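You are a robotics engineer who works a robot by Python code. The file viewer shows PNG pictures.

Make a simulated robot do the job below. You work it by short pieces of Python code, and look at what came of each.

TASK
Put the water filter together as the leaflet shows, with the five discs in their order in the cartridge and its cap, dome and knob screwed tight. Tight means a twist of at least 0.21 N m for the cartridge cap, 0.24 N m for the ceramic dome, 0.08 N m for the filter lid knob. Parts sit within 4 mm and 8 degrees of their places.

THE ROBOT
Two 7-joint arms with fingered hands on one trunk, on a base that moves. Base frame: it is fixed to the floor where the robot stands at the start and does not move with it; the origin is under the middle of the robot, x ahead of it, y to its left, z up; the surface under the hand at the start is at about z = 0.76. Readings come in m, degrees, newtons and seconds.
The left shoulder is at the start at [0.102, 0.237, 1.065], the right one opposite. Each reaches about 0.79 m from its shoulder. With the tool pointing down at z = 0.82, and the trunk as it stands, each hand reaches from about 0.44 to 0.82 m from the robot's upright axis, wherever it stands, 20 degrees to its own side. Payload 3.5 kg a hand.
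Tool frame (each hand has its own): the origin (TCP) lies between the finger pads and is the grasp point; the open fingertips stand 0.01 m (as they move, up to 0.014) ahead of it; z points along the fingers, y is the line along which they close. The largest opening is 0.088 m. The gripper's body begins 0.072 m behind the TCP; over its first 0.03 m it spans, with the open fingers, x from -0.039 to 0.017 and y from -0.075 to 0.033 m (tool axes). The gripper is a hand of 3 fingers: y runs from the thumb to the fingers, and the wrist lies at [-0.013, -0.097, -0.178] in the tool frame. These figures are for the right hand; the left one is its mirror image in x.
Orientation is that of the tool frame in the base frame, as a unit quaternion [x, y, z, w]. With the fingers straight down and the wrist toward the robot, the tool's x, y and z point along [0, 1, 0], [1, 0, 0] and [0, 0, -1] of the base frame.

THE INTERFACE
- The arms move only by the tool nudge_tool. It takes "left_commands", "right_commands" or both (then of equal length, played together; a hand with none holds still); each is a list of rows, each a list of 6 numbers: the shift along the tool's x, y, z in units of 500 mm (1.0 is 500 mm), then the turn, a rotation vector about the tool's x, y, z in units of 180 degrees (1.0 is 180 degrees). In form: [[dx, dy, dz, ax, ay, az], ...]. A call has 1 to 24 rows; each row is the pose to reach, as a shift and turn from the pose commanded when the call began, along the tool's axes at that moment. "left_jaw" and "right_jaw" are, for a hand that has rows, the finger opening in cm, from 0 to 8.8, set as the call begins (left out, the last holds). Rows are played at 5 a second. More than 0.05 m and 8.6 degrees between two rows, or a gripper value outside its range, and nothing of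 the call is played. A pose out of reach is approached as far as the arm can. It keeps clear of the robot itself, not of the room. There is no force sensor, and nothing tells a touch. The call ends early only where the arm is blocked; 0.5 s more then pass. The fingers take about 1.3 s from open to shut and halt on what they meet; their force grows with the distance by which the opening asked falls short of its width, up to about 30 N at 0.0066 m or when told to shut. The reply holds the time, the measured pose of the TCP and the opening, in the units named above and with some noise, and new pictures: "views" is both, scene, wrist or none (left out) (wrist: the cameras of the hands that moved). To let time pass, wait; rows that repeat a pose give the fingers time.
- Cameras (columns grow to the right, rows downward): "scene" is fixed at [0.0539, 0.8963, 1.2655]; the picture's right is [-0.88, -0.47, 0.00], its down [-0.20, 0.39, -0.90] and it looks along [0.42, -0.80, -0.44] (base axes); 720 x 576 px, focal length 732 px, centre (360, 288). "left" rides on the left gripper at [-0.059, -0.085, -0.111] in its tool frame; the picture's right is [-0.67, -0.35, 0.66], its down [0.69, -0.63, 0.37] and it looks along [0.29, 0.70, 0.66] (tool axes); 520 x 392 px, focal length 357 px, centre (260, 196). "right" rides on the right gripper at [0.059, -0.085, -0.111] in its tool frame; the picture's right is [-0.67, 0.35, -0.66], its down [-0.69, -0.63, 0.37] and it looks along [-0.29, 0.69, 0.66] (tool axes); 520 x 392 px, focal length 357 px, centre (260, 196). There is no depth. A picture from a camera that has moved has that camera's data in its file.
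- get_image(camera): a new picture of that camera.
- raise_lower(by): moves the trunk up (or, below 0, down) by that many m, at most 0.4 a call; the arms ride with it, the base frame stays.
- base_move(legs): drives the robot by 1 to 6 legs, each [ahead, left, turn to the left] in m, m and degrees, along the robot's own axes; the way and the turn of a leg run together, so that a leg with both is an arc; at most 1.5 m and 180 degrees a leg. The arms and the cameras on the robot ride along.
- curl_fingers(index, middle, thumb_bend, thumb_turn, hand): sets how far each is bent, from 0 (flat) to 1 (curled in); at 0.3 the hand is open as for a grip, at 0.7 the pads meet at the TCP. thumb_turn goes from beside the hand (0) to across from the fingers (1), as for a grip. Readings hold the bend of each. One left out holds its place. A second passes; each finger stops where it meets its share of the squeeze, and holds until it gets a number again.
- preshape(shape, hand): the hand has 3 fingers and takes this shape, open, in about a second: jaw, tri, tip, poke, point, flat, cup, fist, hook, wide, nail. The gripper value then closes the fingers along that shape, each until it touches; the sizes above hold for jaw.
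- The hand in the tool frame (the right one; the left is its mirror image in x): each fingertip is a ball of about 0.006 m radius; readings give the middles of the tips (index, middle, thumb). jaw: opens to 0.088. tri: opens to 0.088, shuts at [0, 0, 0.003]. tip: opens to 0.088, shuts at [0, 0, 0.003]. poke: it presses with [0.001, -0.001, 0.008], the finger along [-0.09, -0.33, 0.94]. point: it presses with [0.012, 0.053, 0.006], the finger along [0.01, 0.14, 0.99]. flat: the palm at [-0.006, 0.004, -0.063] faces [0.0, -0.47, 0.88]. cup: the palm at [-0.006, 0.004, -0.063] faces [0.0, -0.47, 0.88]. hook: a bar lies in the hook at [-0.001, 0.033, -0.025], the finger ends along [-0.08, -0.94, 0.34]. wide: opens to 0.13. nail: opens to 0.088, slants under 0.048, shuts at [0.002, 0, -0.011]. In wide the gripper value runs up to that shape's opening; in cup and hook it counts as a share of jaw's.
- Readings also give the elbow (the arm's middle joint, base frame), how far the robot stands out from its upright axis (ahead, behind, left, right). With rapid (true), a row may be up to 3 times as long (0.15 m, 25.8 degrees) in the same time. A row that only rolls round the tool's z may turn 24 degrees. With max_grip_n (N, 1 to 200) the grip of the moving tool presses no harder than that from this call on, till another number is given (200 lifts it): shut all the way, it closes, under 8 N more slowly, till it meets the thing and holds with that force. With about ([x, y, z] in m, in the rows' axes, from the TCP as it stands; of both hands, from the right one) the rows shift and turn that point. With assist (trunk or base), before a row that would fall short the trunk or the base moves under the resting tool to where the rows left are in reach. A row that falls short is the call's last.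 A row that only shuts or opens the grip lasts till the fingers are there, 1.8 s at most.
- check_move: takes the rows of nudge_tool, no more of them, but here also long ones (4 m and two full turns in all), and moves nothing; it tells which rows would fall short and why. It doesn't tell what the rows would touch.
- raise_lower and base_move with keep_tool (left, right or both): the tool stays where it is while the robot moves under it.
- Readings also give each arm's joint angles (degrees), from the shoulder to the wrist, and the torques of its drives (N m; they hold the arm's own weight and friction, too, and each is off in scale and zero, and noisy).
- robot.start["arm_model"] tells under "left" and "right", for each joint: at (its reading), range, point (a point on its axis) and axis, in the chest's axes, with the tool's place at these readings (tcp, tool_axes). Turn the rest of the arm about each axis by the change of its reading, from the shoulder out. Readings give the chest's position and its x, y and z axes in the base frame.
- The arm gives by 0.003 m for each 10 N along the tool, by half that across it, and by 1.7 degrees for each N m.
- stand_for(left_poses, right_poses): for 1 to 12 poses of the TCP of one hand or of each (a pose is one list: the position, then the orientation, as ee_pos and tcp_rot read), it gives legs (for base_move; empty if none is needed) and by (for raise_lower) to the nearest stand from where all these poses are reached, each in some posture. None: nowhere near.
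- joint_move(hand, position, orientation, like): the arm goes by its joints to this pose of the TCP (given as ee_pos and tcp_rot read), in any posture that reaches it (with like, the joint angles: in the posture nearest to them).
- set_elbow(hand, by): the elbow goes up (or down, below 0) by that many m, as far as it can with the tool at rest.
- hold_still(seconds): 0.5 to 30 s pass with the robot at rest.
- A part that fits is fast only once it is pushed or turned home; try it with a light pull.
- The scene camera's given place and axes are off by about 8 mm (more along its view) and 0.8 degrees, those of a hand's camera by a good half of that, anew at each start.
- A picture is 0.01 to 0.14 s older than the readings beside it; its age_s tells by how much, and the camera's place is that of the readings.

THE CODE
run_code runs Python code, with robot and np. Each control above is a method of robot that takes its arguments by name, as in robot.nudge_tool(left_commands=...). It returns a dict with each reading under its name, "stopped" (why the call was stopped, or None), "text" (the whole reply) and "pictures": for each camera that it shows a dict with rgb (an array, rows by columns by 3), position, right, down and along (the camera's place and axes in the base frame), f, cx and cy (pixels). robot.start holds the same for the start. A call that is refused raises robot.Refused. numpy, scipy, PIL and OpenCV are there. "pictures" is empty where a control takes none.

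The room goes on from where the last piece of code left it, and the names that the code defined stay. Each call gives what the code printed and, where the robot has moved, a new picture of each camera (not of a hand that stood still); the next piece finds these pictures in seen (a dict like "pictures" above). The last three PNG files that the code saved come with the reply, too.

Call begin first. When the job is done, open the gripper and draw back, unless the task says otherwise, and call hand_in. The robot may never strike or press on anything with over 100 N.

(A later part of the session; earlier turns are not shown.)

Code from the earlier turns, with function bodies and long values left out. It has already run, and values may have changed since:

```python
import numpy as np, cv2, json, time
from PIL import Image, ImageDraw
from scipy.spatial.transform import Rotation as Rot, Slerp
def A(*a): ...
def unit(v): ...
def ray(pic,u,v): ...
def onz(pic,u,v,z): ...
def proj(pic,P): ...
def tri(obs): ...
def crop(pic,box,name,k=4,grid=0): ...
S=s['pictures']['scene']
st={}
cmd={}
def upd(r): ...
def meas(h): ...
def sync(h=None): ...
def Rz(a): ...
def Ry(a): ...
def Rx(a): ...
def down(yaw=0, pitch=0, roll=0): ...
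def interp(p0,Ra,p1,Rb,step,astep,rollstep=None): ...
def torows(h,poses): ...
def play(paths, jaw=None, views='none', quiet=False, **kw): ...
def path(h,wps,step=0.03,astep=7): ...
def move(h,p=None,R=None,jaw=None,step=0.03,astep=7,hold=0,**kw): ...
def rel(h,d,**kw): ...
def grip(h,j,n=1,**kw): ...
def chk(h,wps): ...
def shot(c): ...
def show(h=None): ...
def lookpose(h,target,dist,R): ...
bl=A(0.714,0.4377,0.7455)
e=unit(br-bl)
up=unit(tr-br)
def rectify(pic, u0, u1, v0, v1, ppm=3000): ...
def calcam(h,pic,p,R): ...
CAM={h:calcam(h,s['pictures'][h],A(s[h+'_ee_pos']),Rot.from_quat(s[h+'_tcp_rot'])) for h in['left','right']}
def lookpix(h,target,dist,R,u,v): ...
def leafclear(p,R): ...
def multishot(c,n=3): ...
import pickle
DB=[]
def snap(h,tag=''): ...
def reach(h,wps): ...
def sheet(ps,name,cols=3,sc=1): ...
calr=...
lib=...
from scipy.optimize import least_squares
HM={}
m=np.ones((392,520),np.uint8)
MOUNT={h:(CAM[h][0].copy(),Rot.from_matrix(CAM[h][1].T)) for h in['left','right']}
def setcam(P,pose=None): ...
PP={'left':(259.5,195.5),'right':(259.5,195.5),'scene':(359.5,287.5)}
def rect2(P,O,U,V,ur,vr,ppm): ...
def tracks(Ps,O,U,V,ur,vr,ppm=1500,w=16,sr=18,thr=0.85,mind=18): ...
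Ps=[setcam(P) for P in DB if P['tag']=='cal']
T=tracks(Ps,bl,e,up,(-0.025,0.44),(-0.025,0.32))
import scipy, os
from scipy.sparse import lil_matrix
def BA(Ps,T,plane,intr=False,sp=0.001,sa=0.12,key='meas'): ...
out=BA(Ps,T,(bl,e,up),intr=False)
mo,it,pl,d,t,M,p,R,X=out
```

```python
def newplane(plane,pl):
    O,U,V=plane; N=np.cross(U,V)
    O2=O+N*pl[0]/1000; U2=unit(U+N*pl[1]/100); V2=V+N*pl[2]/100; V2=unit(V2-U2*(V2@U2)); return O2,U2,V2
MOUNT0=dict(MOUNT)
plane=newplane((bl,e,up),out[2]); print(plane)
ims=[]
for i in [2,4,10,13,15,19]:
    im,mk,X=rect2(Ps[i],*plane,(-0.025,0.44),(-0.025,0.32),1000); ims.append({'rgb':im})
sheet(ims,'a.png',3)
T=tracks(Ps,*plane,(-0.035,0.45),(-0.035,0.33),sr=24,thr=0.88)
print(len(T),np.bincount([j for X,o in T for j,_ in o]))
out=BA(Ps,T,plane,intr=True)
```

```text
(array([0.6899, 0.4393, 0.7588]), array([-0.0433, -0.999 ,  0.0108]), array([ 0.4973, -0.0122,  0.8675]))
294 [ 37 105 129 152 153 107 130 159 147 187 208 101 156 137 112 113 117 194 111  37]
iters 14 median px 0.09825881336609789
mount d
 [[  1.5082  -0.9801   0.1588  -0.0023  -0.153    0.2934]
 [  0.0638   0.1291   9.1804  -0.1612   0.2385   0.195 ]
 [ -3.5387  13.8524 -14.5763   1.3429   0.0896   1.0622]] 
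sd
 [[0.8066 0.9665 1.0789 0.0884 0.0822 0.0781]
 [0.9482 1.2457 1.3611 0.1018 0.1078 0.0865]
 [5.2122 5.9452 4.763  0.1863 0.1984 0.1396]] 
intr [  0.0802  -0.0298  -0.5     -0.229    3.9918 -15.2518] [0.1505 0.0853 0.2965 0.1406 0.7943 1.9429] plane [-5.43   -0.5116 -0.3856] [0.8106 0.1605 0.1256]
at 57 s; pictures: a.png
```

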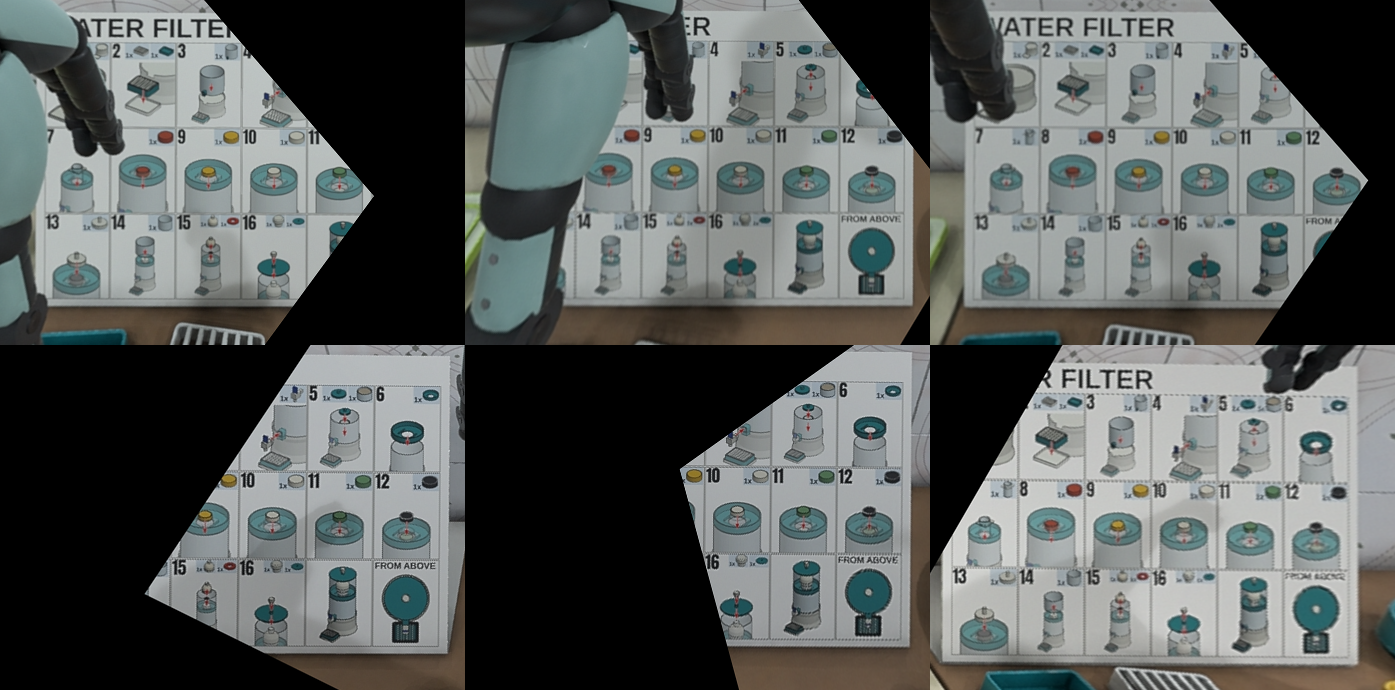

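```python
for rep in range(2):
    out=BA(Ps,T,plane,intr=False)
    mo,it,pl,d,t,M,p,R,X=out
    for i,h in enumerate(['left','right','scene']): MOUNT[h]=(t[i],M[i])
    plane=newplane(plane,pl)
    for i,P in enumerate(Ps):
        if P['h']!='scene': P['pose']=(p[i],R[i])
        setcam(P)
    if rep==0:
        T=tracks(Ps,*plane,(-0.02,0.44),(-0.02,0.32),sr=8,thr=0.9); print(len(T),np.bincount([j for X,o in T for j,_ in o]))
for i,P in enumerate(Ps):
    if P['h']!='scene': print(P['h'],'vs meas',d[i].round(2),'vs cmd',((p[i]-P['cmd'][0])*1000).round(2),np.degrees((R[i]*P['cmd'][1].inv()).as_rotvec()).round(2))
for h in MOUNT: print(h,MOUNT[h][0],(MOUNT[h][0]-MOUNT0[h][0])*1000,np.degrees((MOUNT0[h][1].inv()*MOUNT[h][1]).as_rotvec()))
print(plane)
```

```text
iters 14 median px 0.09107644522963852
mount d
 [[ 1.872  -1.4015  0.1575  0.0159 -0.1617  0.2659]
 [-0.0693 -1.4765  7.3613 -0.1127  0.1475  0.1715]
 [13.0191 -0.2319 -8.7767  0.6801  0.7161  0.5892]] 
sd
 [[0.7927 0.9135 1.0388 0.0878 0.0802 0.0774]
 [0.9082 1.0484 1.1218 0.0966 0.0951 0.0854]
 [3.17   2.8054 3.3008 0.1616 0.161  0.1199]] 
intr [ 0. -0. -0. -0.  0. -0.] [0.001 0.001 0.001 0.001 0.001 0.001] plane [-5.5583 -0.4892 -0.3345] [0.8006 0.1592 0.1252]
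250 [ 34  98 120 136 132  98 120 146 137 161 186  92 132 113  94  97  88 167  91 212]
iters 6 median px 0.05115478836342666
mount d
 [[ 0.1917  0.3495  0.3541  0.0355  0.0307 -0.0017]
 [ 0.4796  0.5959 -0.1281 -0.0814  0.0037 -0.0324]
 [-2.4831 -7.3253  3.3903 -0.2472 -0.3146 -0.1315]] 
sd
 [[0.7899 0.911  1.0352 0.0873 0.0798 0.0769]
 [0.895  1.0395 1.1152 0.0951 0.0938 0.0846]
 [2.133  2.1341 1.7721 0.0797 0.0929 0.0781]] 
intr [ 0. -0. -0. -0. -0.  0.] [0.001 0.001 0.001 0.001 0.001 0.001] plane [-0.5137  0.129   0.0509] [0.7955 0.1571 0.1243]
left vs meas [-0.18 -0.67  0.09  0.   -0.    0.  ] vs cmd [0.68 0.78 2.28] [-0.07 -0.19 -0.08]
left vs meas [ 1.02 -0.24  0.19 -0.13  0.02  0.08] vs cmd [-0.38 -1.04  3.19] [-0.03 -0.34 -0.08]
left vs meas [-1.12  0.74 -0.65  0.09  0.02 -0.03] vs cmd [-0.21  1.25  1.73] [-0.09 -0.04  0.19]
left vs meas [-0.05 -0.53  0.6   0.09 -0.01  0.01] vs cmd [-0.8  -0.52  2.01] [ 0.06 -0.13 -0.  ]
left vs meas [ 0.59  0.6  -0.64  0.    0.02  0.01] vs cmd [-0.5  -0.59  1.64] [ 0.04 -0.22 -0.06]
left vs meas [-0.52  0.2  -0.06 -0.05 -0.01 -0.03] vs cmd [-0.37 -0.68  3.63] [ 0.    0.05 -0.01]
left vs meas [-0.16  0.49  0.58 -0.09  0.03  0.03] vs cmd [-1.06 -2.39  2.66] [-0.1   0.11 -0.13]
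left vs meas [ 1.34 -0.9   0.07  0.08 -0.09 -0.06] vs cmd [-0.6  -1.47  1.57] [-0.05 -0.03  0.23]
left vs meas [-0.58  0.1  -0.33 -0.01 -0.   -0.16] vs cmd [-1.13 -0.88  1.49] [-0.03 -0.15  0.19]
left vs meas [ 0.14 -0.27 -0.16  0.01 -0.01  0.04] vs cmd [ 0.1  -0.21  3.09] [-0.12 -0.02 -0.02]
left vs meas [-0.04  0.55  0.08  0.06  0.02  0.03] vs cmd [-0.35 -0.78  2.76] [ 0.22 -0.17  0.04]
left vs meas [-0.58  0.22 -0.14 -0.02  0.06  0.03] vs cmd [-1.38 -0.68  0.76] [-0.09 -0.03 -0.15]
right vs meas [-1.13  0.28 -0.09  0.06  0.06 -0.01] vs cmd [ 0.08 -1.16  2.67] [-0.13  0.09 -0.12]
right vs meas [ 1.13  0.31  0.89 -0.05 -0.1  -0.07] vs cmd [ 0.28 -1.39  3.03] [ 0.07 -0.05 -0.2 ]
right vs meas [ 0.79 -0.61 -0.5  -0.11 -0.01 -0.06] vs cmd [-1.43 -0.8   0.94] [0.14 0.17 0.14]
right vs meas [-0.39  0.27  0.52  0.04  0.02  0.08] vs cmd [-1.34 -0.43  2.81] [-0.1   0.29 -0.01]
right vs meas [ 0.19 -0.42 -0.73  0.05 -0.05 -0.  ] vs cmd [-0.48 -0.94  3.1 ] [-0.11 -0.3  -0.16]
right vs meas [ 0.02 -0.38 -0.07 -0.03  0.07  0.04] vs cmd [-1.16 -1.41  2.56] [-0.21 -0.01 -0.03]
right vs meas [-0.44  0.37  0.32  0.06 -0.01  0.05] vs cmd [ 0.03 -0.47  3.5 ] [ 0.18 -0.1  -0.09]
left [-0.0575 -0.0851 -0.1108] [ 2.0638 -1.052   0.5116] [ 0.0513 -0.1309  0.2643]
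right [ 0.0581 -0.0839 -0.1045] [ 0.4104 -0.8805  7.2332] [-0.1942  0.151   0.1392]
scene [0.0644 0.8887 1.2601] [10.536  -7.5572 -5.3865] [0.4336 0.401  0.4574]
(array([0.6951, 0.439 , 0.7558]), array([-0.0402, -0.9992,  0.009 ]), array([ 0.4998, -0.0123,  0.8661]))
at 57 s; pictures: none, as the robot has not moved
```

```python
lib=r'''
def snap(h,tag=''):
    P=dict(shot(h)); P['h']=h; P['tag']=tag
    if h!='scene':
        P['cmd']=cmd[h]; P['meas']=meas(h); P['q']=st[h+'_joint angles']; P['tips']=A(st[h+'_fingertips'])
    setcam(P); P['id']=len(DB); DB.append(P); return P
def circ(c,r,n=90,a0=0,a1=360):
    a=np.radians(np.linspace(a0,a1,n)); return A(c)+np.c_[r*np.cos(a),r*np.sin(a),0*a]
def boxpts(c,lx,ly,yaw,n=12):
    k=np.array([[1,1],[1,-1],[-1,-1],[-1,1],[1,1]])*[lx/2,ly/2]
    q=np.vstack([np.linspace(k[i],k[i+1],n) for i in range(4)])
    return A(c)+Rz(yaw).apply(np.c_[q,0*q[:,0]])
def over(P,curves=(),box=None,k=3,name=None,grid=0,dots=(),gain=1.0):
    if box is None: box=(0,0,P['rgb'].shape[1],P['rgb'].shape[0])
    box=[int(b) for b in box]
    im=P['rgb'] if gain==1 else np.clip(P['rgb']*gain,0,255).astype(np.uint8)
    I=crop(im,box,None,k,grid); d=ImageDraw.Draw(I)
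    cols=[(255,0,0),(255,255,0),(0,255,0),(255,0,255),(0,160,255),(255,128,0)]
    for i,c in enumerate(curves):
        q=(proj(P,np.atleast_2d(c))-box[:2]+0.5)*k
        for x,y in q: d.ellipse([x-1,y-1,x+1,y+1],fill=cols[i%6])
    for x,y in dots:
        x=(x-box[0]+.5)*k;y=(y-box[1]+.5)*k; d.ellipse([x-1,y-1,x+1,y+1],fill=(0,255,255))
    if name: I.save(name)
    return I
def around(P,X,rad):
    u,v=proj(P,X); s_=rad*P['f']/((A(X)-P['position'])@P['along']); return (u-s_,v-s_,u+s_,v+s_)
def tile(Is,name,cols=3,w=None):
    if w: Is=[I.resize((w,int(I.height*w/I.width)),Image.LANCZOS) for I in Is]
    W=max(I.width for I in Is);H=max(I.height for I in Is); rows=(len(Is)+cols-1)//cols
    O=Image.new('RGB',(W*min(cols,len(Is)),H*rows))
    for i,I in enumerate(Is): O.paste(I,(W*(i%cols),H*(i//cols)))
    O.save(name)
def multi(Ps,X,rad,curves,name,w=440,cols=3,grid=0,gain=1.0):
    Is=[]
    for P in Ps:
        b=around(P,X,rad); k=max(1,int(round(w/(b[2]-b[0])))); I=over(P,curves,b,k,grid=grid,gain=gain).resize((w,w),Image.BICUBIC); ImageDraw.Draw(I).text((w-40,w-14),'#%d'%P['id'],fill=(255,255,255)); Is.append(I)
    tile(Is,name,cols)
def tipballs(P,r=0.006):
    p,R=P.get('pose',P['meas']); out=[]
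    for t in P['tips']:
        X=p+R.apply(t); d=unit(X-P['position']); a=unit(np.cross(d,[0.1,0.2,1])); b=np.cross(d,a); th=np.linspace(0,6.283,30)
        out.append(X+r*(np.cos(th)[:,None]*a+np.sin(th)[:,None]*b))
    return out
def visible(P,X,m=10):
    if (A(X)-P['position'])@P['along']<0.03: return False
    u,v=proj(P,X); H,W=P['rgb'].shape[:2]
    return m<u<W-m and m<v<H-m and HM[P['h']][int(v),int(u)]>0
'''
open('lib3.py','w').write(lib); exec(lib)
for h in['left','right']:
    ee=np.array([np.r_[(P['pose'][0]-P['cmd'][0]),(P['pose'][1]*P['cmd'][1].inv()).as_rotvec()] for P in Ps if P['h']==h]).mean(0)
    print(h,ee[:3]*1000,np.degrees(ee[3:])); cmd[h]=(cmd[h][0]+ee[:3],Rot.from_rotvec(ee[3:])*cmd[h][1])
a=over(DB[2],tipballs(DB[2]),(190,140,290,230),6); b=over(DB[14],tipballs(DB[14]),(240,140,340,230),6)
tile([a,b],'a.png')
pickle.dump((MOUNT,plane),open('cal.pk','wb'))
```

```text
left [-0.5005 -0.5993  2.2321] [-0.0218 -0.0957  0.0084]
right [-0.574  -0.9444  2.6595] [-0.0244  0.0102 -0.0668]
at 57 s; pictures: a.png
```

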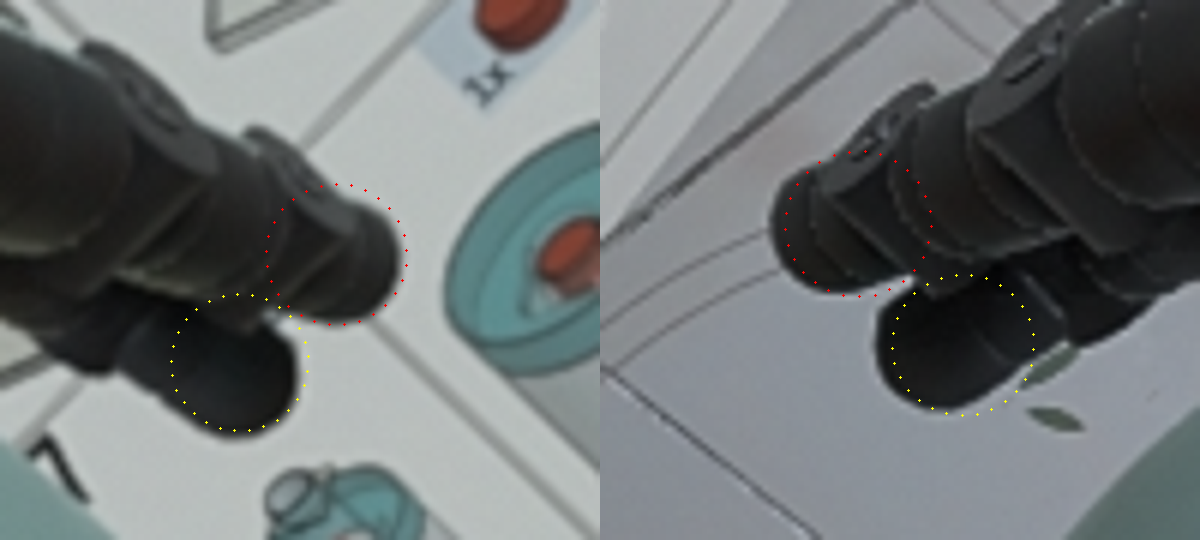

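```python
def survey(h,items,zmin=0.98,tag='sv'):
    out=[]
    for T_,dist,R,uv in items:
        p=lookpix(h,T_,dist,R,*uv)
        ok,t=reach(h,[(p,R)])
        if not ok or p[2]<zmin: print('skip',p,t[:150]); continue
        move(h,p,R,hold=2,quiet=True); out.append(snap(h,tag)); print(out[-1]['id'],end=' '); show(h)
    return out
sv=survey('right',[((0.62,-0.08,0.77),0.40,down(-10,-10),(130,200)),((0.70,-0.27,0.78),0.42,down(-20,0),(130,200)),((0.57,-0.25,0.78),0.42,down(-20,-10),(120,220)),
 ((0.42,-0.2,0.8),0.40,down(-35,-20),(110,240)),((0.47,0.0,0.8),0.42,down(-10,-20),(110,230))])
sheet(sv,'a.png',3,1)
```

```text
20 right p [ 0.5275 -0.106   1.0162] err mm [-0.353  -2.3158 -0.0819] aerr [ 0.17 -0.33  0.21] w 0.0879 q [117.7, 60.4, -77.1, 107.6, -129.0, 107.1, -131.0] elb [0.3513, -0.377, 1.1888]
21 right p [ 0.5578 -0.259   1.0245] err mm [ 1.2145 -0.3269  0.0405] aerr [-0.03 -0.16  0.05] w 0.0879 q [111.8, 81.4, -77.4, 112.6, -136.5, 101.6, -134.5] elb [0.2789, -0.4637, 1.1797]
22 right p [ 0.4912 -0.2528  1.0514] err mm [-0.157   1.5063 -1.0044] aerr [-0.27 -0.07  0.24] w 0.0879 q [117.2, 86.0, -75.3, 116.5, -126.1, 112.0, -140.6] elb [0.2557, -0.4694, 1.1946]
23 right p [ 0.4066 -0.2214  1.0616] err mm [ 0.9615 -0.4851 -1.706 ] aerr [-0.25 -0.03  0.04] w 0.0879 q [121.9, 86.3, -72.0, 125.4, -118.7, 127.9, -124.6] elb [0.248, -0.4644, 1.2079]
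24 right p [ 0.4565 -0.0296  1.0814] err mm [ 1.3405 -0.6606 -1.4186] aerr [ 0.09 -0.31 -0.07] w 0.0879 q [127.6, 49.8, -73.2, 100.7, -118.2, 120.2, -131.3] elb [0.3549, -0.3131, 1.233]
at 67 s; pictures: scene, right, a.png
```

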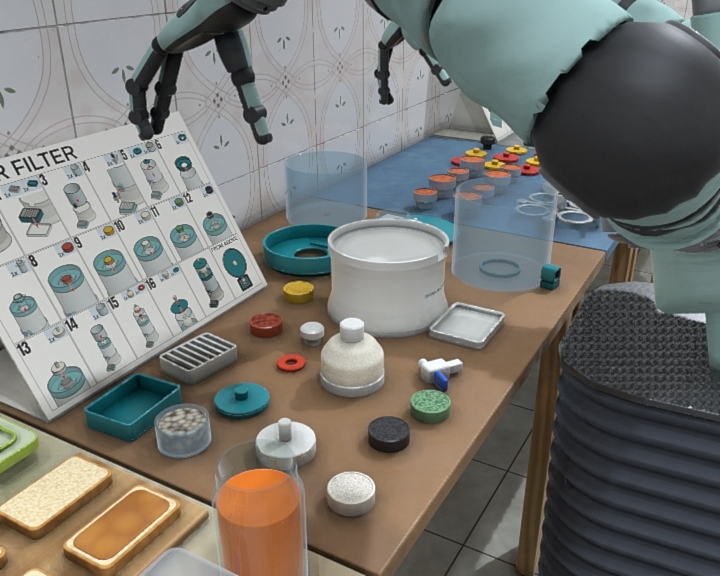

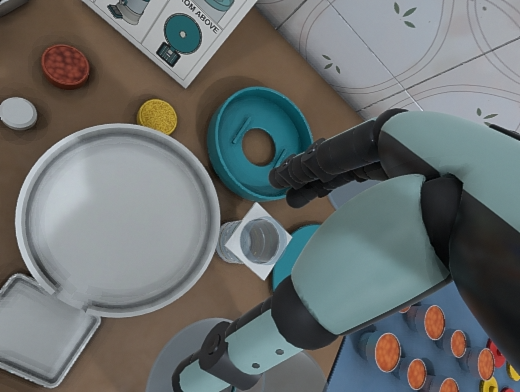

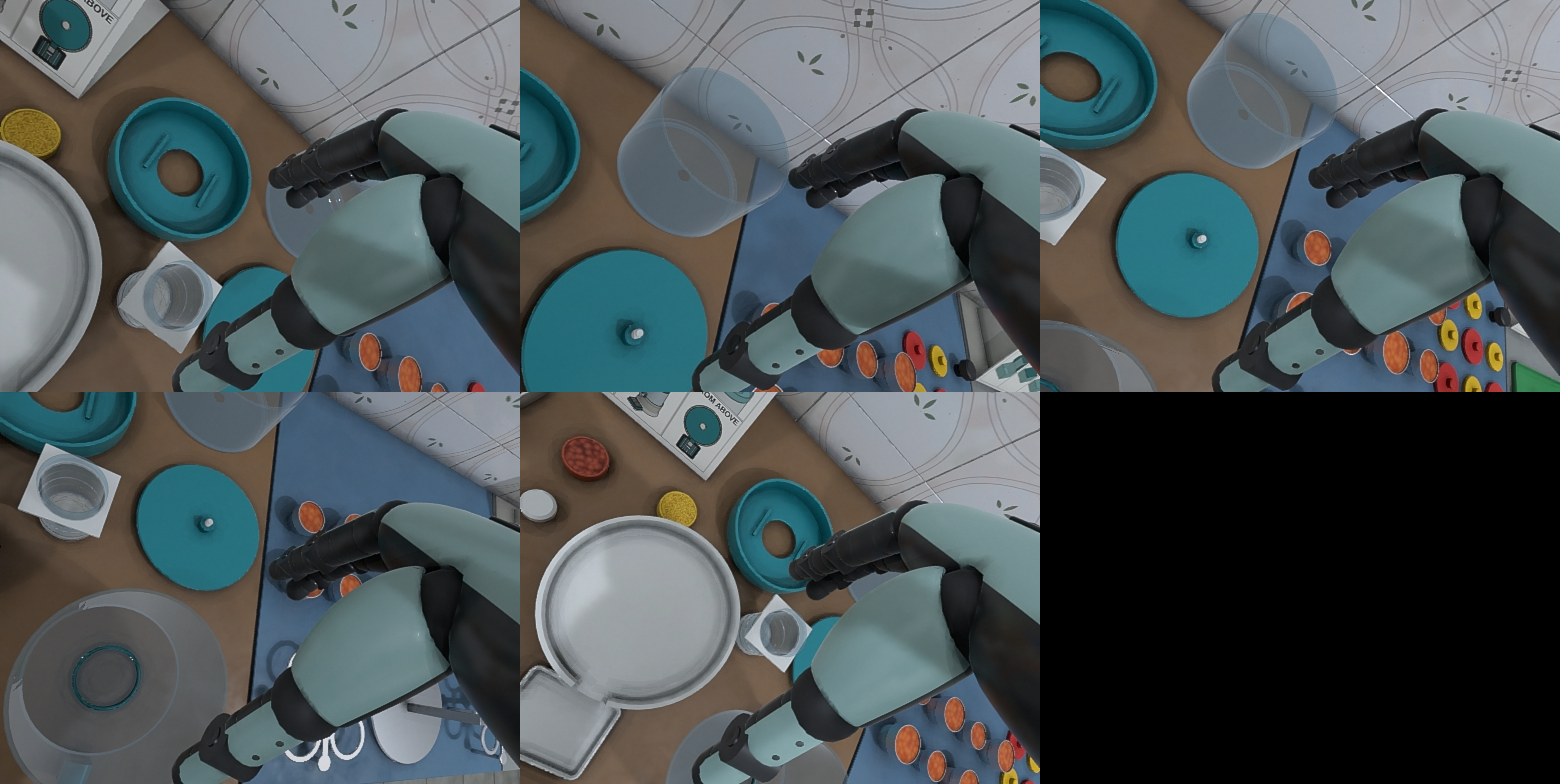

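```python
sv2=survey('right',[((0.44,0.0,0.8),0.36,down(15,-25),(110,220)),((0.38,-0.2,0.8),0.42,down(0,-30),(110,200)),((0.40,-0.2,0.8),0.42,down(-70,-15),(110,200)),
 ((0.56,-0.15,0.8),0.34,down(15,0),(110,220)),((0.68,-0.18,0.78),0.36,down(10,0),(110,200)),((0.56,-0.2,0.8),0.36,down(-55,0),(110,200))],zmin=0.99)
sheet(sv2,'a.png',3,1)
move('right',A(0.45,-0.30,1.10),down(-10),quiet=True)
sv3=survey('left',[((0.57,0.33,0.77),0.36,down(10,-10),(400,210)),((0.44,0.33,0.77),0.40,down(10,-20),(410,220)),((0.36,0.25,0.77),0.42,down(30,-25),(410,220)),
 ((0.52,0.18,0.77),0.36,down(0,-15),(400,210)),((0.46,0.02,0.8),0.42,down(-20,-15),(410,220)),((0.38,0.18,0.77),0.40,down(-30,-25),(410,220))],zmin=0.97)
sheet(sv3,'b.png',3,1)
```

```text
25 right p [ 0.4622 -0.0378  1.0224] err mm [ 1.6891 -0.6419 -0.4021] aerr [ 0.13 -0.02  0.2 ] w 0.0879 q [118.2, 50.8, -72.4, 102.8, -114.0, 109.1, -151.0] elb [0.3732, -0.3288, 1.1872]
26 right p [ 0.3983 -0.2545  1.0787] err mm [ 2.2198 -1.2072 -2.9768] aerr [-0.11 -0.16  0.2 ] w 0.0879 q [121.3, 91.4, -72.9, 116.8, -107.7, 124.2, -168.4] elb [0.2277, -0.4805, 1.1998]
27 right p [ 0.3303 -0.1643  1.0754] err mm [ 0.0009  0.016  -0.8407] aerr [-0.15 -0.13  0.21] w 0.0879 q [130.4, 71.8, -68.3, 132.5, -115.5, 148.6, -79.9] elb [0.2922, -0.4071, 1.2475]
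skip [ 0.4979 -0.2102  0.9886] every row is in reach
right fingertips at the last pose, as now bent (base frame): [[0.544, -0.193, 0.985], [0.549, -0.206, 0.984], [0.45, -0.223, 0.9
skip [ 0.5939 -0.2499  0.98  ] every row is in reach
right fingertips at the last pose, as now bent (base frame): [[0.642, -0.237, 0.977], [0.645, -0.25, 0.976], [0.545, -0.259, 0.9
28 right p [ 0.4607 -0.1505  0.9986] err mm [ 0.4632  1.0342 -1.4158] aerr [ 0.03 -0.11 -0.09] w 0.0879 q [127.5, 58.9, -90.4, 121.5, -138.1, 133.6, -90.3] elb [0.342, -0.358, 1.2295]
29 left p [0.504  0.362  0.9828] err mm [-1.2412  0.1747 -1.3858] aerr [ 0.3   0.05 -0.01] w 0.0878 q [80.9, 98.6, -52.9, 113.6, 113.5, -91.9, 76.7] elb [0.1939, 0.5169, 1.1468]
30 left p [0.4214 0.3679 1.0308] err mm [ 1.4097  0.0812 -1.7558] aerr [0.21 0.05 0.1 ] w 0.0878 q [85.9, 108.9, -50.2, 118.0, 137.2, -106.8, 79.2] elb [0.1477, 0.5183, 1.1702]
31 left p [0.3486 0.2891 1.0519] err mm [ 0.8438  0.2374 -0.7562] aerr [-0.02 -0.07 -0.26] w 0.0878 q [96.0, 105.2, -46.1, 132.1, 158.9, -127.1, 129.9] elb [0.1619, 0.5136, 1.1761]
32 left p [0.4797 0.2244 0.9869] err mm [-0.9406  1.8129 -1.5474] aerr [0.34 0.11 0.12] w 0.0878 q [85.6, 77.8, -45.9, 120.0, 123.3, -115.5, 100.1] elb [0.2853, 0.4735, 1.1077]
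33 left p [0.4343 0.0718 1.0778] err mm [-1.3516  0.6071 -2.095 ] aerr [ 0.18 -0.02  0.18] w 0.0878 q [112.1, 57.1, -53.4, 113.5, 139.1, -122.9, 106.4] elb [0.3573, 0.3697, 1.1765]
34 left p [0.4063 0.2117 1.0326] err mm [-2.5419  1.3337 -0.1018] aerr [ 0.23  0.14 -0.18] w 0.0878 q [92.2, 78.8, -41.5, 121.8, 150.3, -125.2, 82.3] elb [0.2891, 0.4731, 1.1321]
at 89 s; pictures: scene, right, left, a.png, b.png
```

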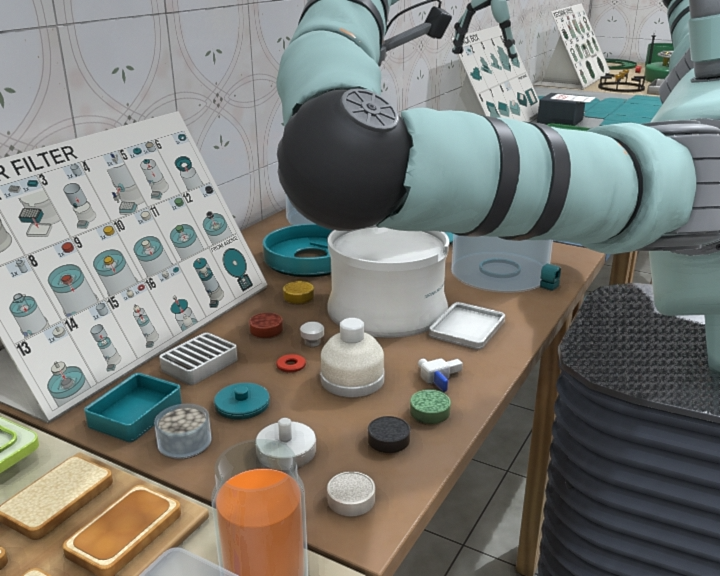

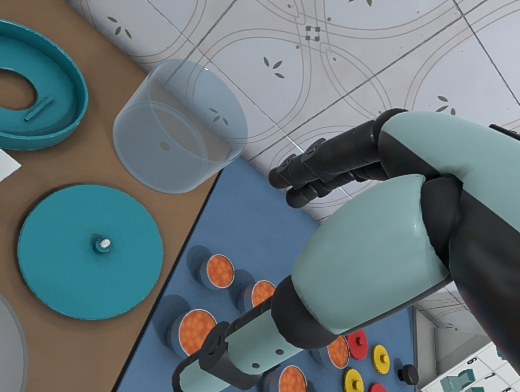

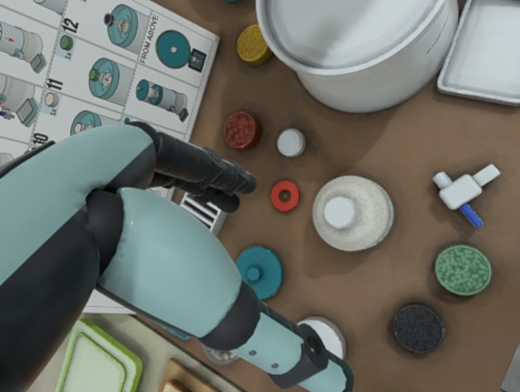

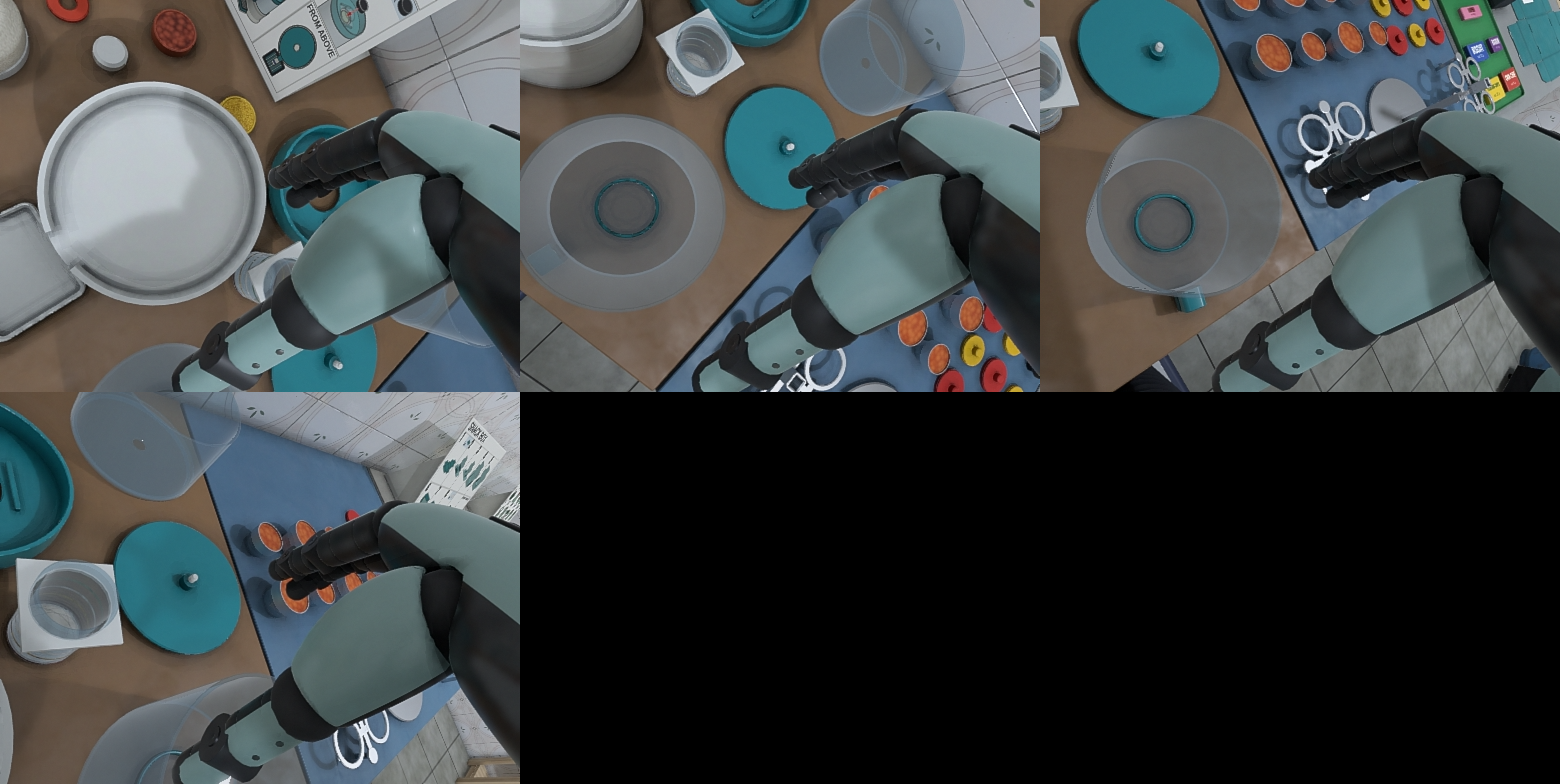

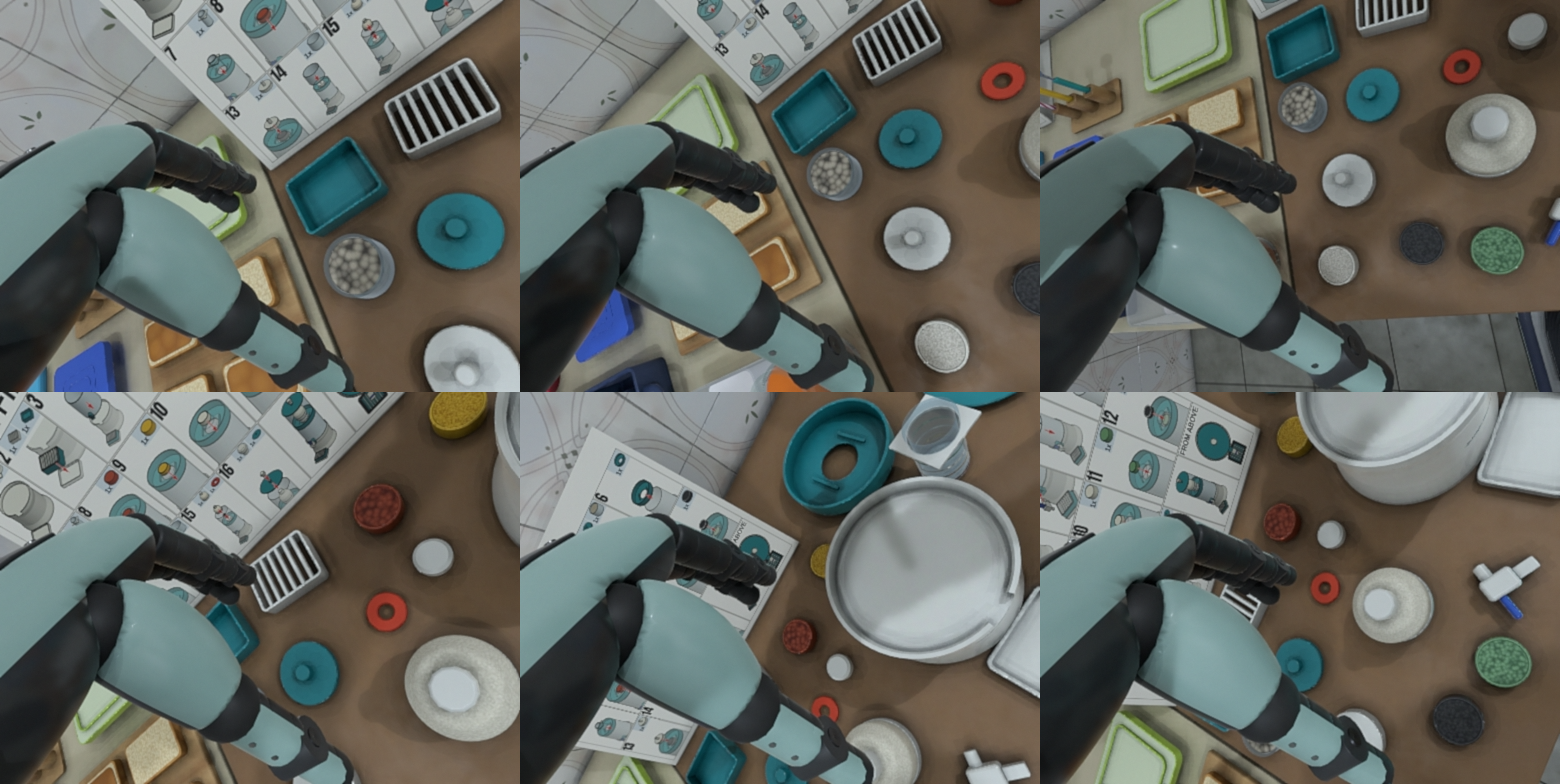

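```python
lib=r'''
from scipy.ndimage import map_coordinates
def gimg(P):
    if 'g' not in P: P['g']=cv2.GaussianBlur(np.sqrt(P['rgb'].astype(np.float32)+8)*16,(0,0),0.7)
    return P['g']
def edges(P,q,nr,sr,thr=2.0,mask=None):
    g=gimg(P); ts=np.arange(-sr-0.5,sr+0.51,0.25); tg=np.c_[-nr[:,1],nr[:,0]]
    prof=0
    for o in(-1,0,1):
        xy=q[:,None,:]+ts[None,:,None]*nr[:,None,:]+o*tg[:,None,:]
        prof=prof+np.stack([map_coordinates(g[...,c],[xy[...,1],xy[...,0]],order=1,mode='nearest') for c in range(3)],-1)/3
    G=np.linalg.norm(prof[:,4:]-prof[:,:-4],axis=-1); t2=ts[2:-2]
    W=G*np.exp(-0.5*(t2/(sr*0.9))**2)
    lm=np.zeros_like(G,bool); lm[:,1:-1]=(G[:,1:-1]>=G[:,2:])&(G[:,1:-1]>=G[:,:-2])
    i=(W*lm).argmax(1); a=np.arange(len(q)); ok=lm[a,i]&(G[a,i]>thr)
    i=np.clip(i,1,G.shape[1]-2); den=G[a,i-1]-2*G[a,i]+G[a,i+1]
    t=t2[i]+0.25*np.clip(0.5*(G[a,i-1]-G[a,i+1])/np.where(abs(den)<1e-6,-1,den),-.5,.5)
    H,Wd=g.shape[:2]; ok&=(q[:,0]>3)&(q[:,0]<Wd-4)&(q[:,1]>3)&(q[:,1]<H-4)
    M=P.get('mask',HM[P['h']]) if mask is None else mask
    ok&=M[np.clip(q[:,1].astype(int),0,H-1),np.clip(q[:,0].astype(int),0,Wd-1)]>0
    return q+t[:,None]*nr,ok
def fit(fun,x0,Ps,free=None,srs=(5,4,3,2,1.5),thr=2.0,prior=None,verbose=True):
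    x=np.array(x0,float); free=np.arange(len(x)) if free is None else np.array(free); xs=x.copy()
    for sr in srs:
        D=[]
        for P in Ps:
            cs=fun(x,P); E=[]
            for c in cs:
                q=proj(P,c); tg=np.gradient(q,axis=0); tg/=np.linalg.norm(tg,axis=1,keepdims=True)+1e-9; nr=np.c_[-tg[:,1],tg[:,0]]
                t,ok=edges(P,q,nr,sr,thr); ok&=((c-P['position'])@P['along'])>0.02; E.append((t,nr,ok))
            D.append(E)
        def res(y):
            xx=x.copy(); xx[free]=y; out=[]
            for P,E in zip(Ps,D):
                for c,(t,nr,ok) in zip(fun(xx,P),E): out.append((((proj(P,c)-t)*nr).sum(1))[ok])
            if prior is not None: out.append((xx-xs)/np.array(prior))
            return np.concatenate(out)
        o=least_squares(res,x[free],loss='cauchy',f_scale=max(0.4,sr/4),x_scale='jac',max_nfev=25); x[free]=o.x
    if verbose: print('   n',len(o.fun),'med %.2f'%np.median(abs(o.fun)),x)
    fit.med=np.median(abs(o.fun)); fit.n=len(o.fun)
    return x
def near(c,r,P,n=30,half=80):
    d=P['position']-A(c); a=np.degrees(np.arctan2(d[1],d[0])); D=np.hypot(d[0],d[1])
    hw=min(half,np.degrees(np.arccos(min(0.99,r/max(D,1e-6))))-5)
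    return circ(c,r,n,a-hw,a+hw)
def far(c,r,P,n=30,half=80):
    d=P['position']-A(c); a=np.degrees(np.arctan2(d[1],d[0]))+180
    return circ(c,r,n,a-half,a+half)
def cyl(x,P): # cx cy ztop r zbot
    return [circ(x[:3],x[3],60),near((x[0],x[1],x[4]),x[3],P)]
def ring(x,P): return [circ(x[:3],x[3],90)]
def vis(X,ids=None,m=15): return [P for P in (DB if ids is None else [DB[i] for i in ids]) if visible(P,X,m)]
def multif(Ps,X,rad,fun,x,name,w=330,cols=4,gain=1.0):
    Is=[]
    for P in Ps:
        b=around(P,X,rad); k=max(1,int(round(w/(b[2]-b[0])))); I=over(P,fun(x,P),b,k,gain=gain).resize((w,w),Image.BICUBIC); ImageDraw.Draw(I).text((w-40,w-14),'#%d'%P['id'],fill=(255,255,255)); Is.append(I)
    if name: tile(Is,name,cols)
    return Is
'''
open('lib4.py','w').write(lib); exec(lib)
SC=DB[19]
G={}
for k,obs in {'red':[(34,240,128),(19,266,320),(32,378,113),(24,64,64)],'knob':[(34,290,142),(31,487,29),(19,312,328)],'washer':[(34,285,196),(31,421,66),(19,291,362)],
 'domenub':[(34,339,212),(31,450,122),(19,352,323)],'green':[(34,464,269),(31,457,251),(19,430,401)],'black':[(34,417,328),(31,382,243),(19,389,429)],
 'white':[(31,296,265),(19,351,487),(30,423,346)],'capstem':[(31,302,179),(19,284,421),(30,391,238)],'slidnub':[(34,253,273),(31,328,93),(19,242,388)],'yellow':[(34,252,43),(19,298,288),(24,158,116)],
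 'stones':[(31,261,104),(29,356,264),(19,182,417)],'lidstem':[(21,117,334),(22,161,239),(23,208,131),(27,118,47)]}.items():
    G[k],r=tri([(DB[i],u,v) for i,u,v in obs]); print(k,G[k],np.abs(r).max())
Is=[]
O={}
for k in['red','yellow','white','green','black']:
    V=vis(G[k],range(19,35)); print(k,[P['id'] for P in V])
    O[k]=fit(cyl,np.r_[G[k],0.021,0.753],V); Is+=multif(V[:4],G[k],0.04,cyl,O[k],None,w=260)
tile(Is,'a.png',4)
```

```text
red [0.6025 0.136  0.7757] 1.8
knob [0.5267 0.1373 0.7814] 0.3
washer [0.5215 0.201  0.7632] 0.5
domenub [0.4331 0.1957 0.8396] 0.5
green [0.319  0.2164 0.774 ] 1.1
black [0.3401 0.2864 0.7732] 0.8
white [0.332  0.3901 0.7745] 1.2
capstem [0.4303 0.3544 0.7971] 1.9
slidnub [0.525  0.3024 0.7808] 1.3
yellow [0.6193 0.0252 0.775 ] 0.6
stones [0.5397 0.3893 0.7889] 2.0
lidstem [ 0.5618 -0.2972  0.785 ] 0.8
red [19, 24, 25, 32, 33, 34]
   n 496 med 0.39 [0.6038 0.1367 0.774  0.0232 0.7596]
yellow [19, 20, 24, 25, 33, 34]
   n 437 med 0.29 [0.6186 0.0247 0.7758 0.0236 0.7585]
white [19, 30, 31]
   n 254 med 0.22 [0.3323 0.3912 0.7751 0.0237 0.7605]
green [19, 31, 34]
   n 270 med 0.24 [0.3197 0.217  0.7749 0.0234 0.7587]
black [19, 31, 34]
   n 260 med 0.38 [0.3412 0.2868 0.7739 0.0228 0.7585]
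at 89 s; pictures: a.png
```

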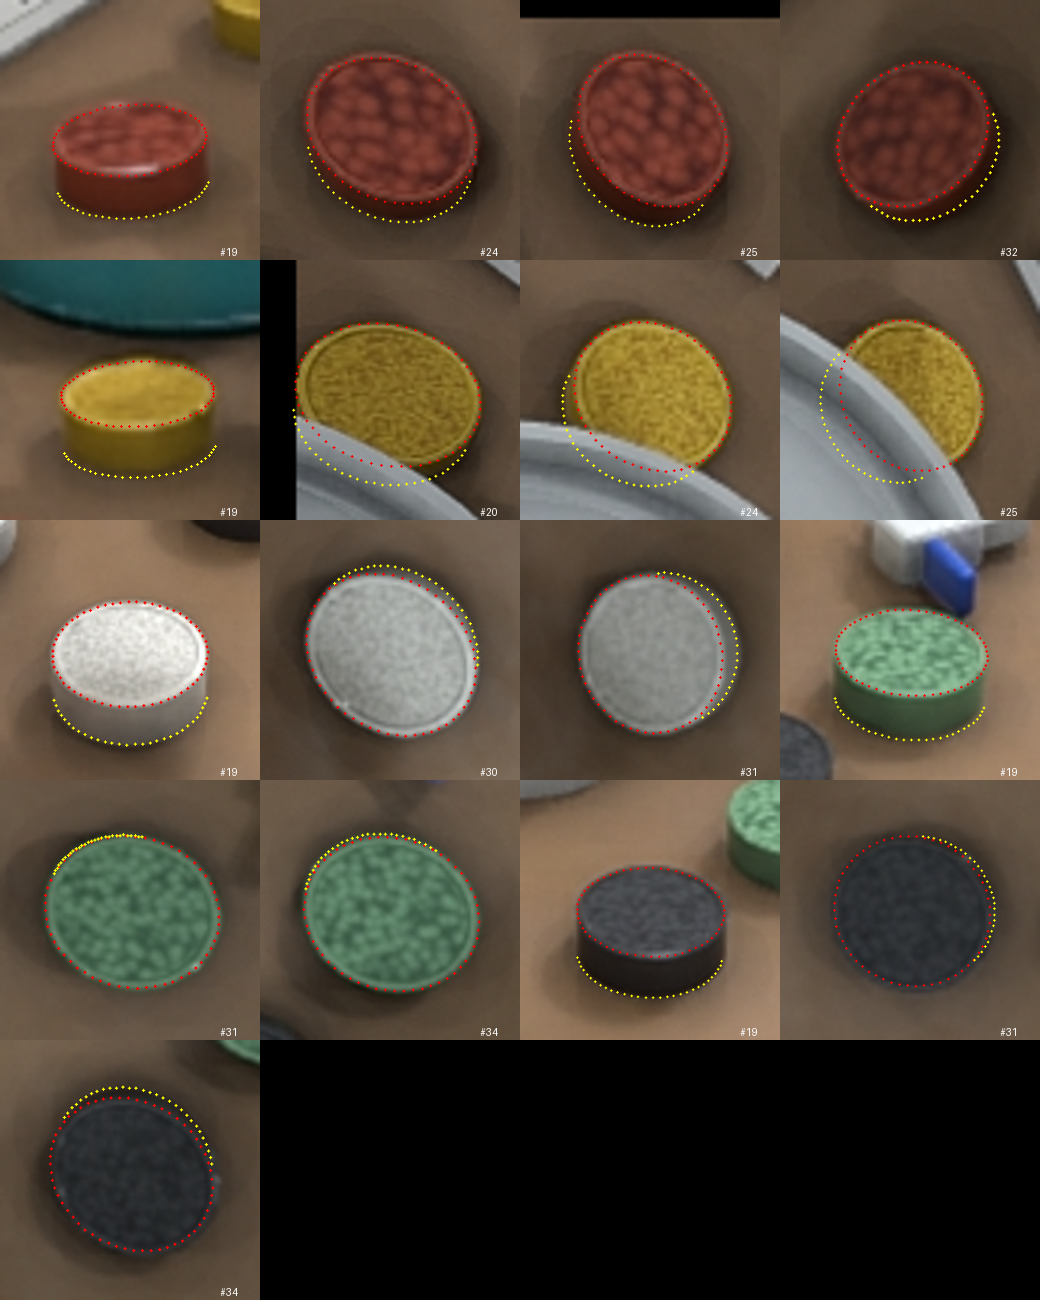

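```python
ZT=0.759
tile([crop(SC,(140,300,480,530),None,4,20)],'a.png')
tile([crop(SC,(250,130,580,360),None,4,20)],'b.png')
```

```text
at 89 s; pictures: a.png, b.png
```

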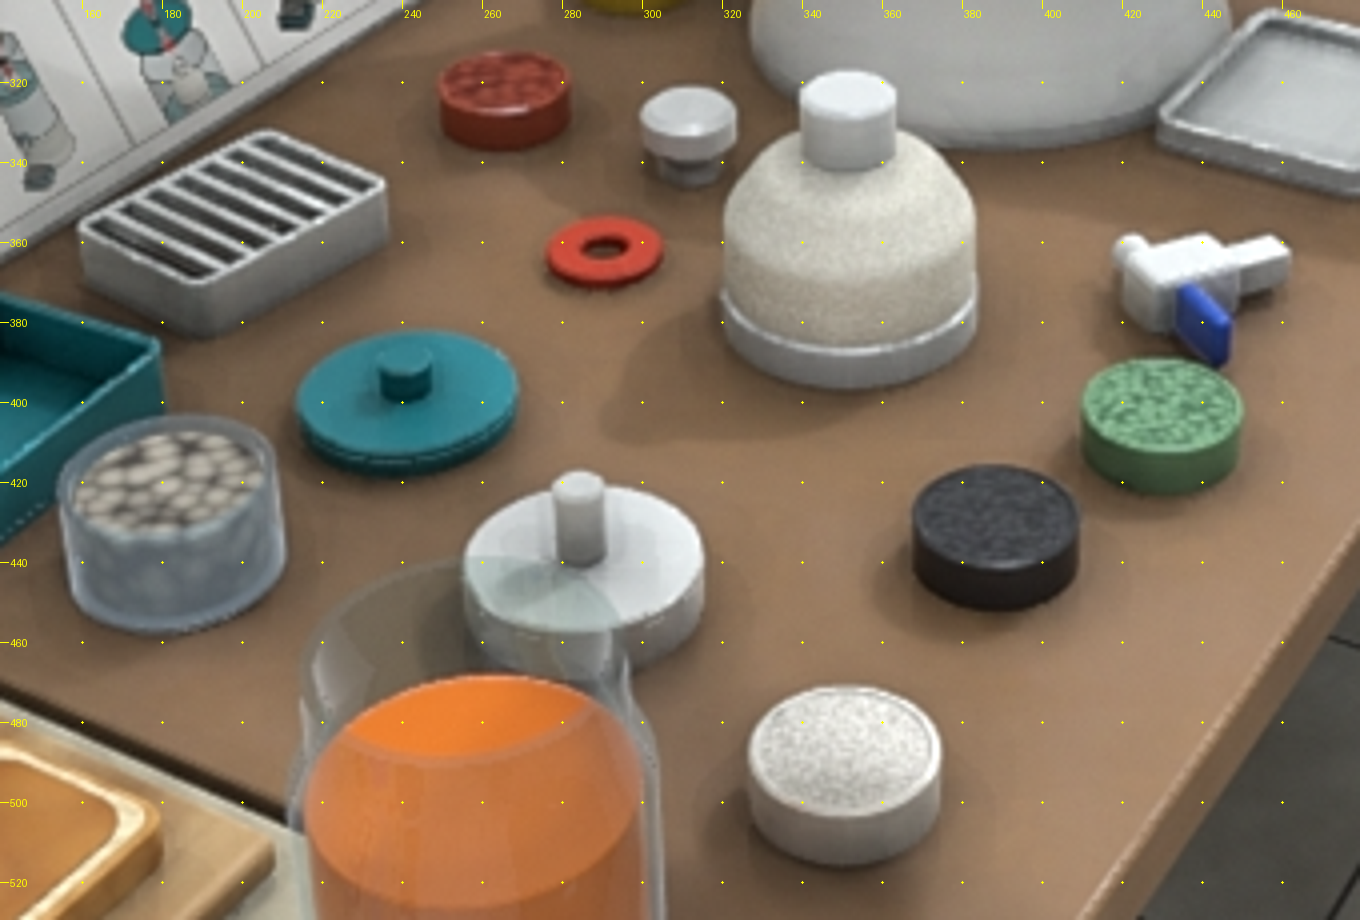

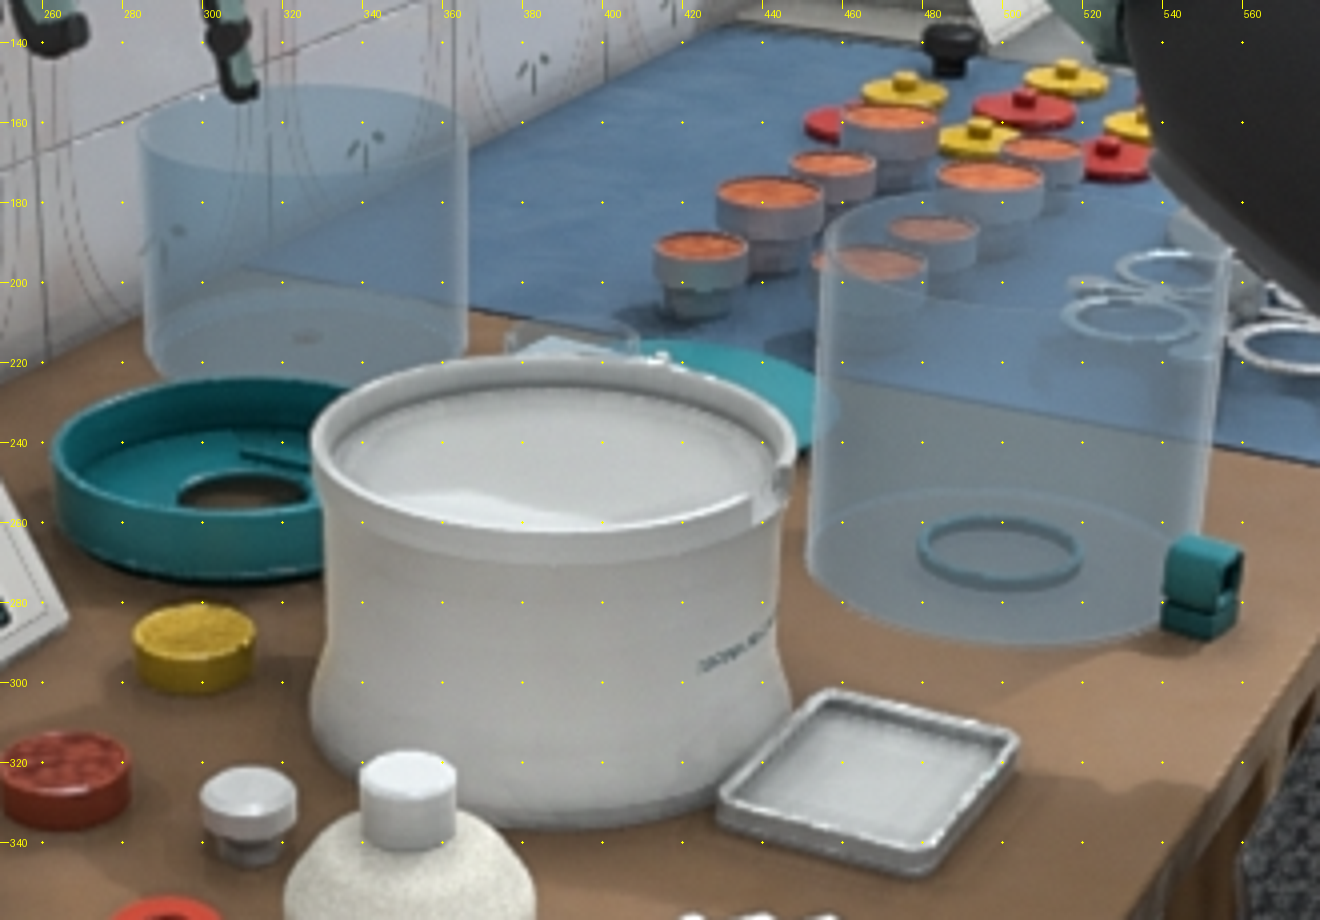

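```python
def rev(modes):
    def f(x,P):
        out=[]
        for i,m in enumerate(modes):
            c=(x[0],x[1],x[3+2*i]); r=x[2+2*i]
            out.append(circ(c,r,60) if m=='a' else near(c,r,P) if m=='n' else far(c,r,P) if m=='f' else near(c,r,P,half=55))
        return out
    return f
MOD={}
def fitrev(k,c,spec,ids=range(19,35),rad=0.05,nshow=4,srs=(4,3,2,1.5),w=260,fixz=(),thr=2.0,gain=1.0):
    f=rev([s_[0] for s_ in spec]); x0=np.r_[c[:2],np.ravel([s_[1:] for s_ in spec])]
    X=A(c[0],c[1],np.mean(x0[3::2])); V=vis(X,ids); print(k,[P['id'] for P in V])
    free=[i for i in range(len(x0)) if not(i>=3 and (i-3)%2==0 and (i-3)//2 in fixz)]
    O[k]=fit(f,x0,V,free=free,srs=srs,thr=thr,prior=np.r_[.01,.01,[0.003]*(len(x0)-2)]); MOD[k]=f
    I=multif(V[:nshow],X,rad,f,O[k],None,w=w,gain=gain)
    return I+[Image.new('RGB',(w,w))]*(nshow-len(I))
Is=[]
Is+=fitrev('cap',G['capstem'],[('a',0.0065,0.797),('f',0.031,0.776),('n',0.031,0.776),('n',0.031,0.759)],fixz=[3])
Is+=fitrev('dome',G['domenub'],[('a',0.013,0.839),('n',0.038,0.770),('n',0.038,0.759)],rad=0.065,fixz=[2])
Is+=fitrev('knob',G['knob'],[('a',0.0145,0.780),('n',0.0145,0.771)],rad=0.03)
Is+=fitrev('washer',G['washer'],[('a',0.017,0.763),('a',0.008,0.763)],rad=0.03)
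Is+=fitrev('stones',G['stones'],[('a',0.031,0.792),('n',0.031,0.759)],fixz=[1])
Is+=fitrev('slid',G['slidnub'],[('a',0.008,0.780),('a',0.033,0.769)])
tile(Is,'a.png',4)
```

```text
cap [19, 29, 30, 31]
   n 556 med 0.34 [0.4307 0.3551 0.0064 0.7981 0.0323 0.7752 0.0324 0.7757 0.0313 0.759 ]
dome [19, 31, 32, 34]
   n 466 med 0.33 [0.4329 0.196  0.0143 0.8396 0.0401 0.7716 0.0392 0.759 ]
knob [19, 24, 25, 31, 32, 33, 34]
   n 598 med 0.34 [0.5266 0.1377 0.0162 0.7823 0.0154 0.7721]
washer [19, 30, 31, 32, 34]
   n 601 med 0.45 [0.5211 0.2015 0.0183 0.7643 0.0079 0.7642]
stones [19, 29, 30, 31]
   n 299 med 0.35 [0.5394 0.392  0.03   0.7899 0.0278 0.759 ]
slid [19, 29, 30, 31, 32]
   n 578 med 0.24 [0.5256 0.3035 0.0077 0.7793 0.0324 0.7689]
at 89 s; pictures: a.png
```

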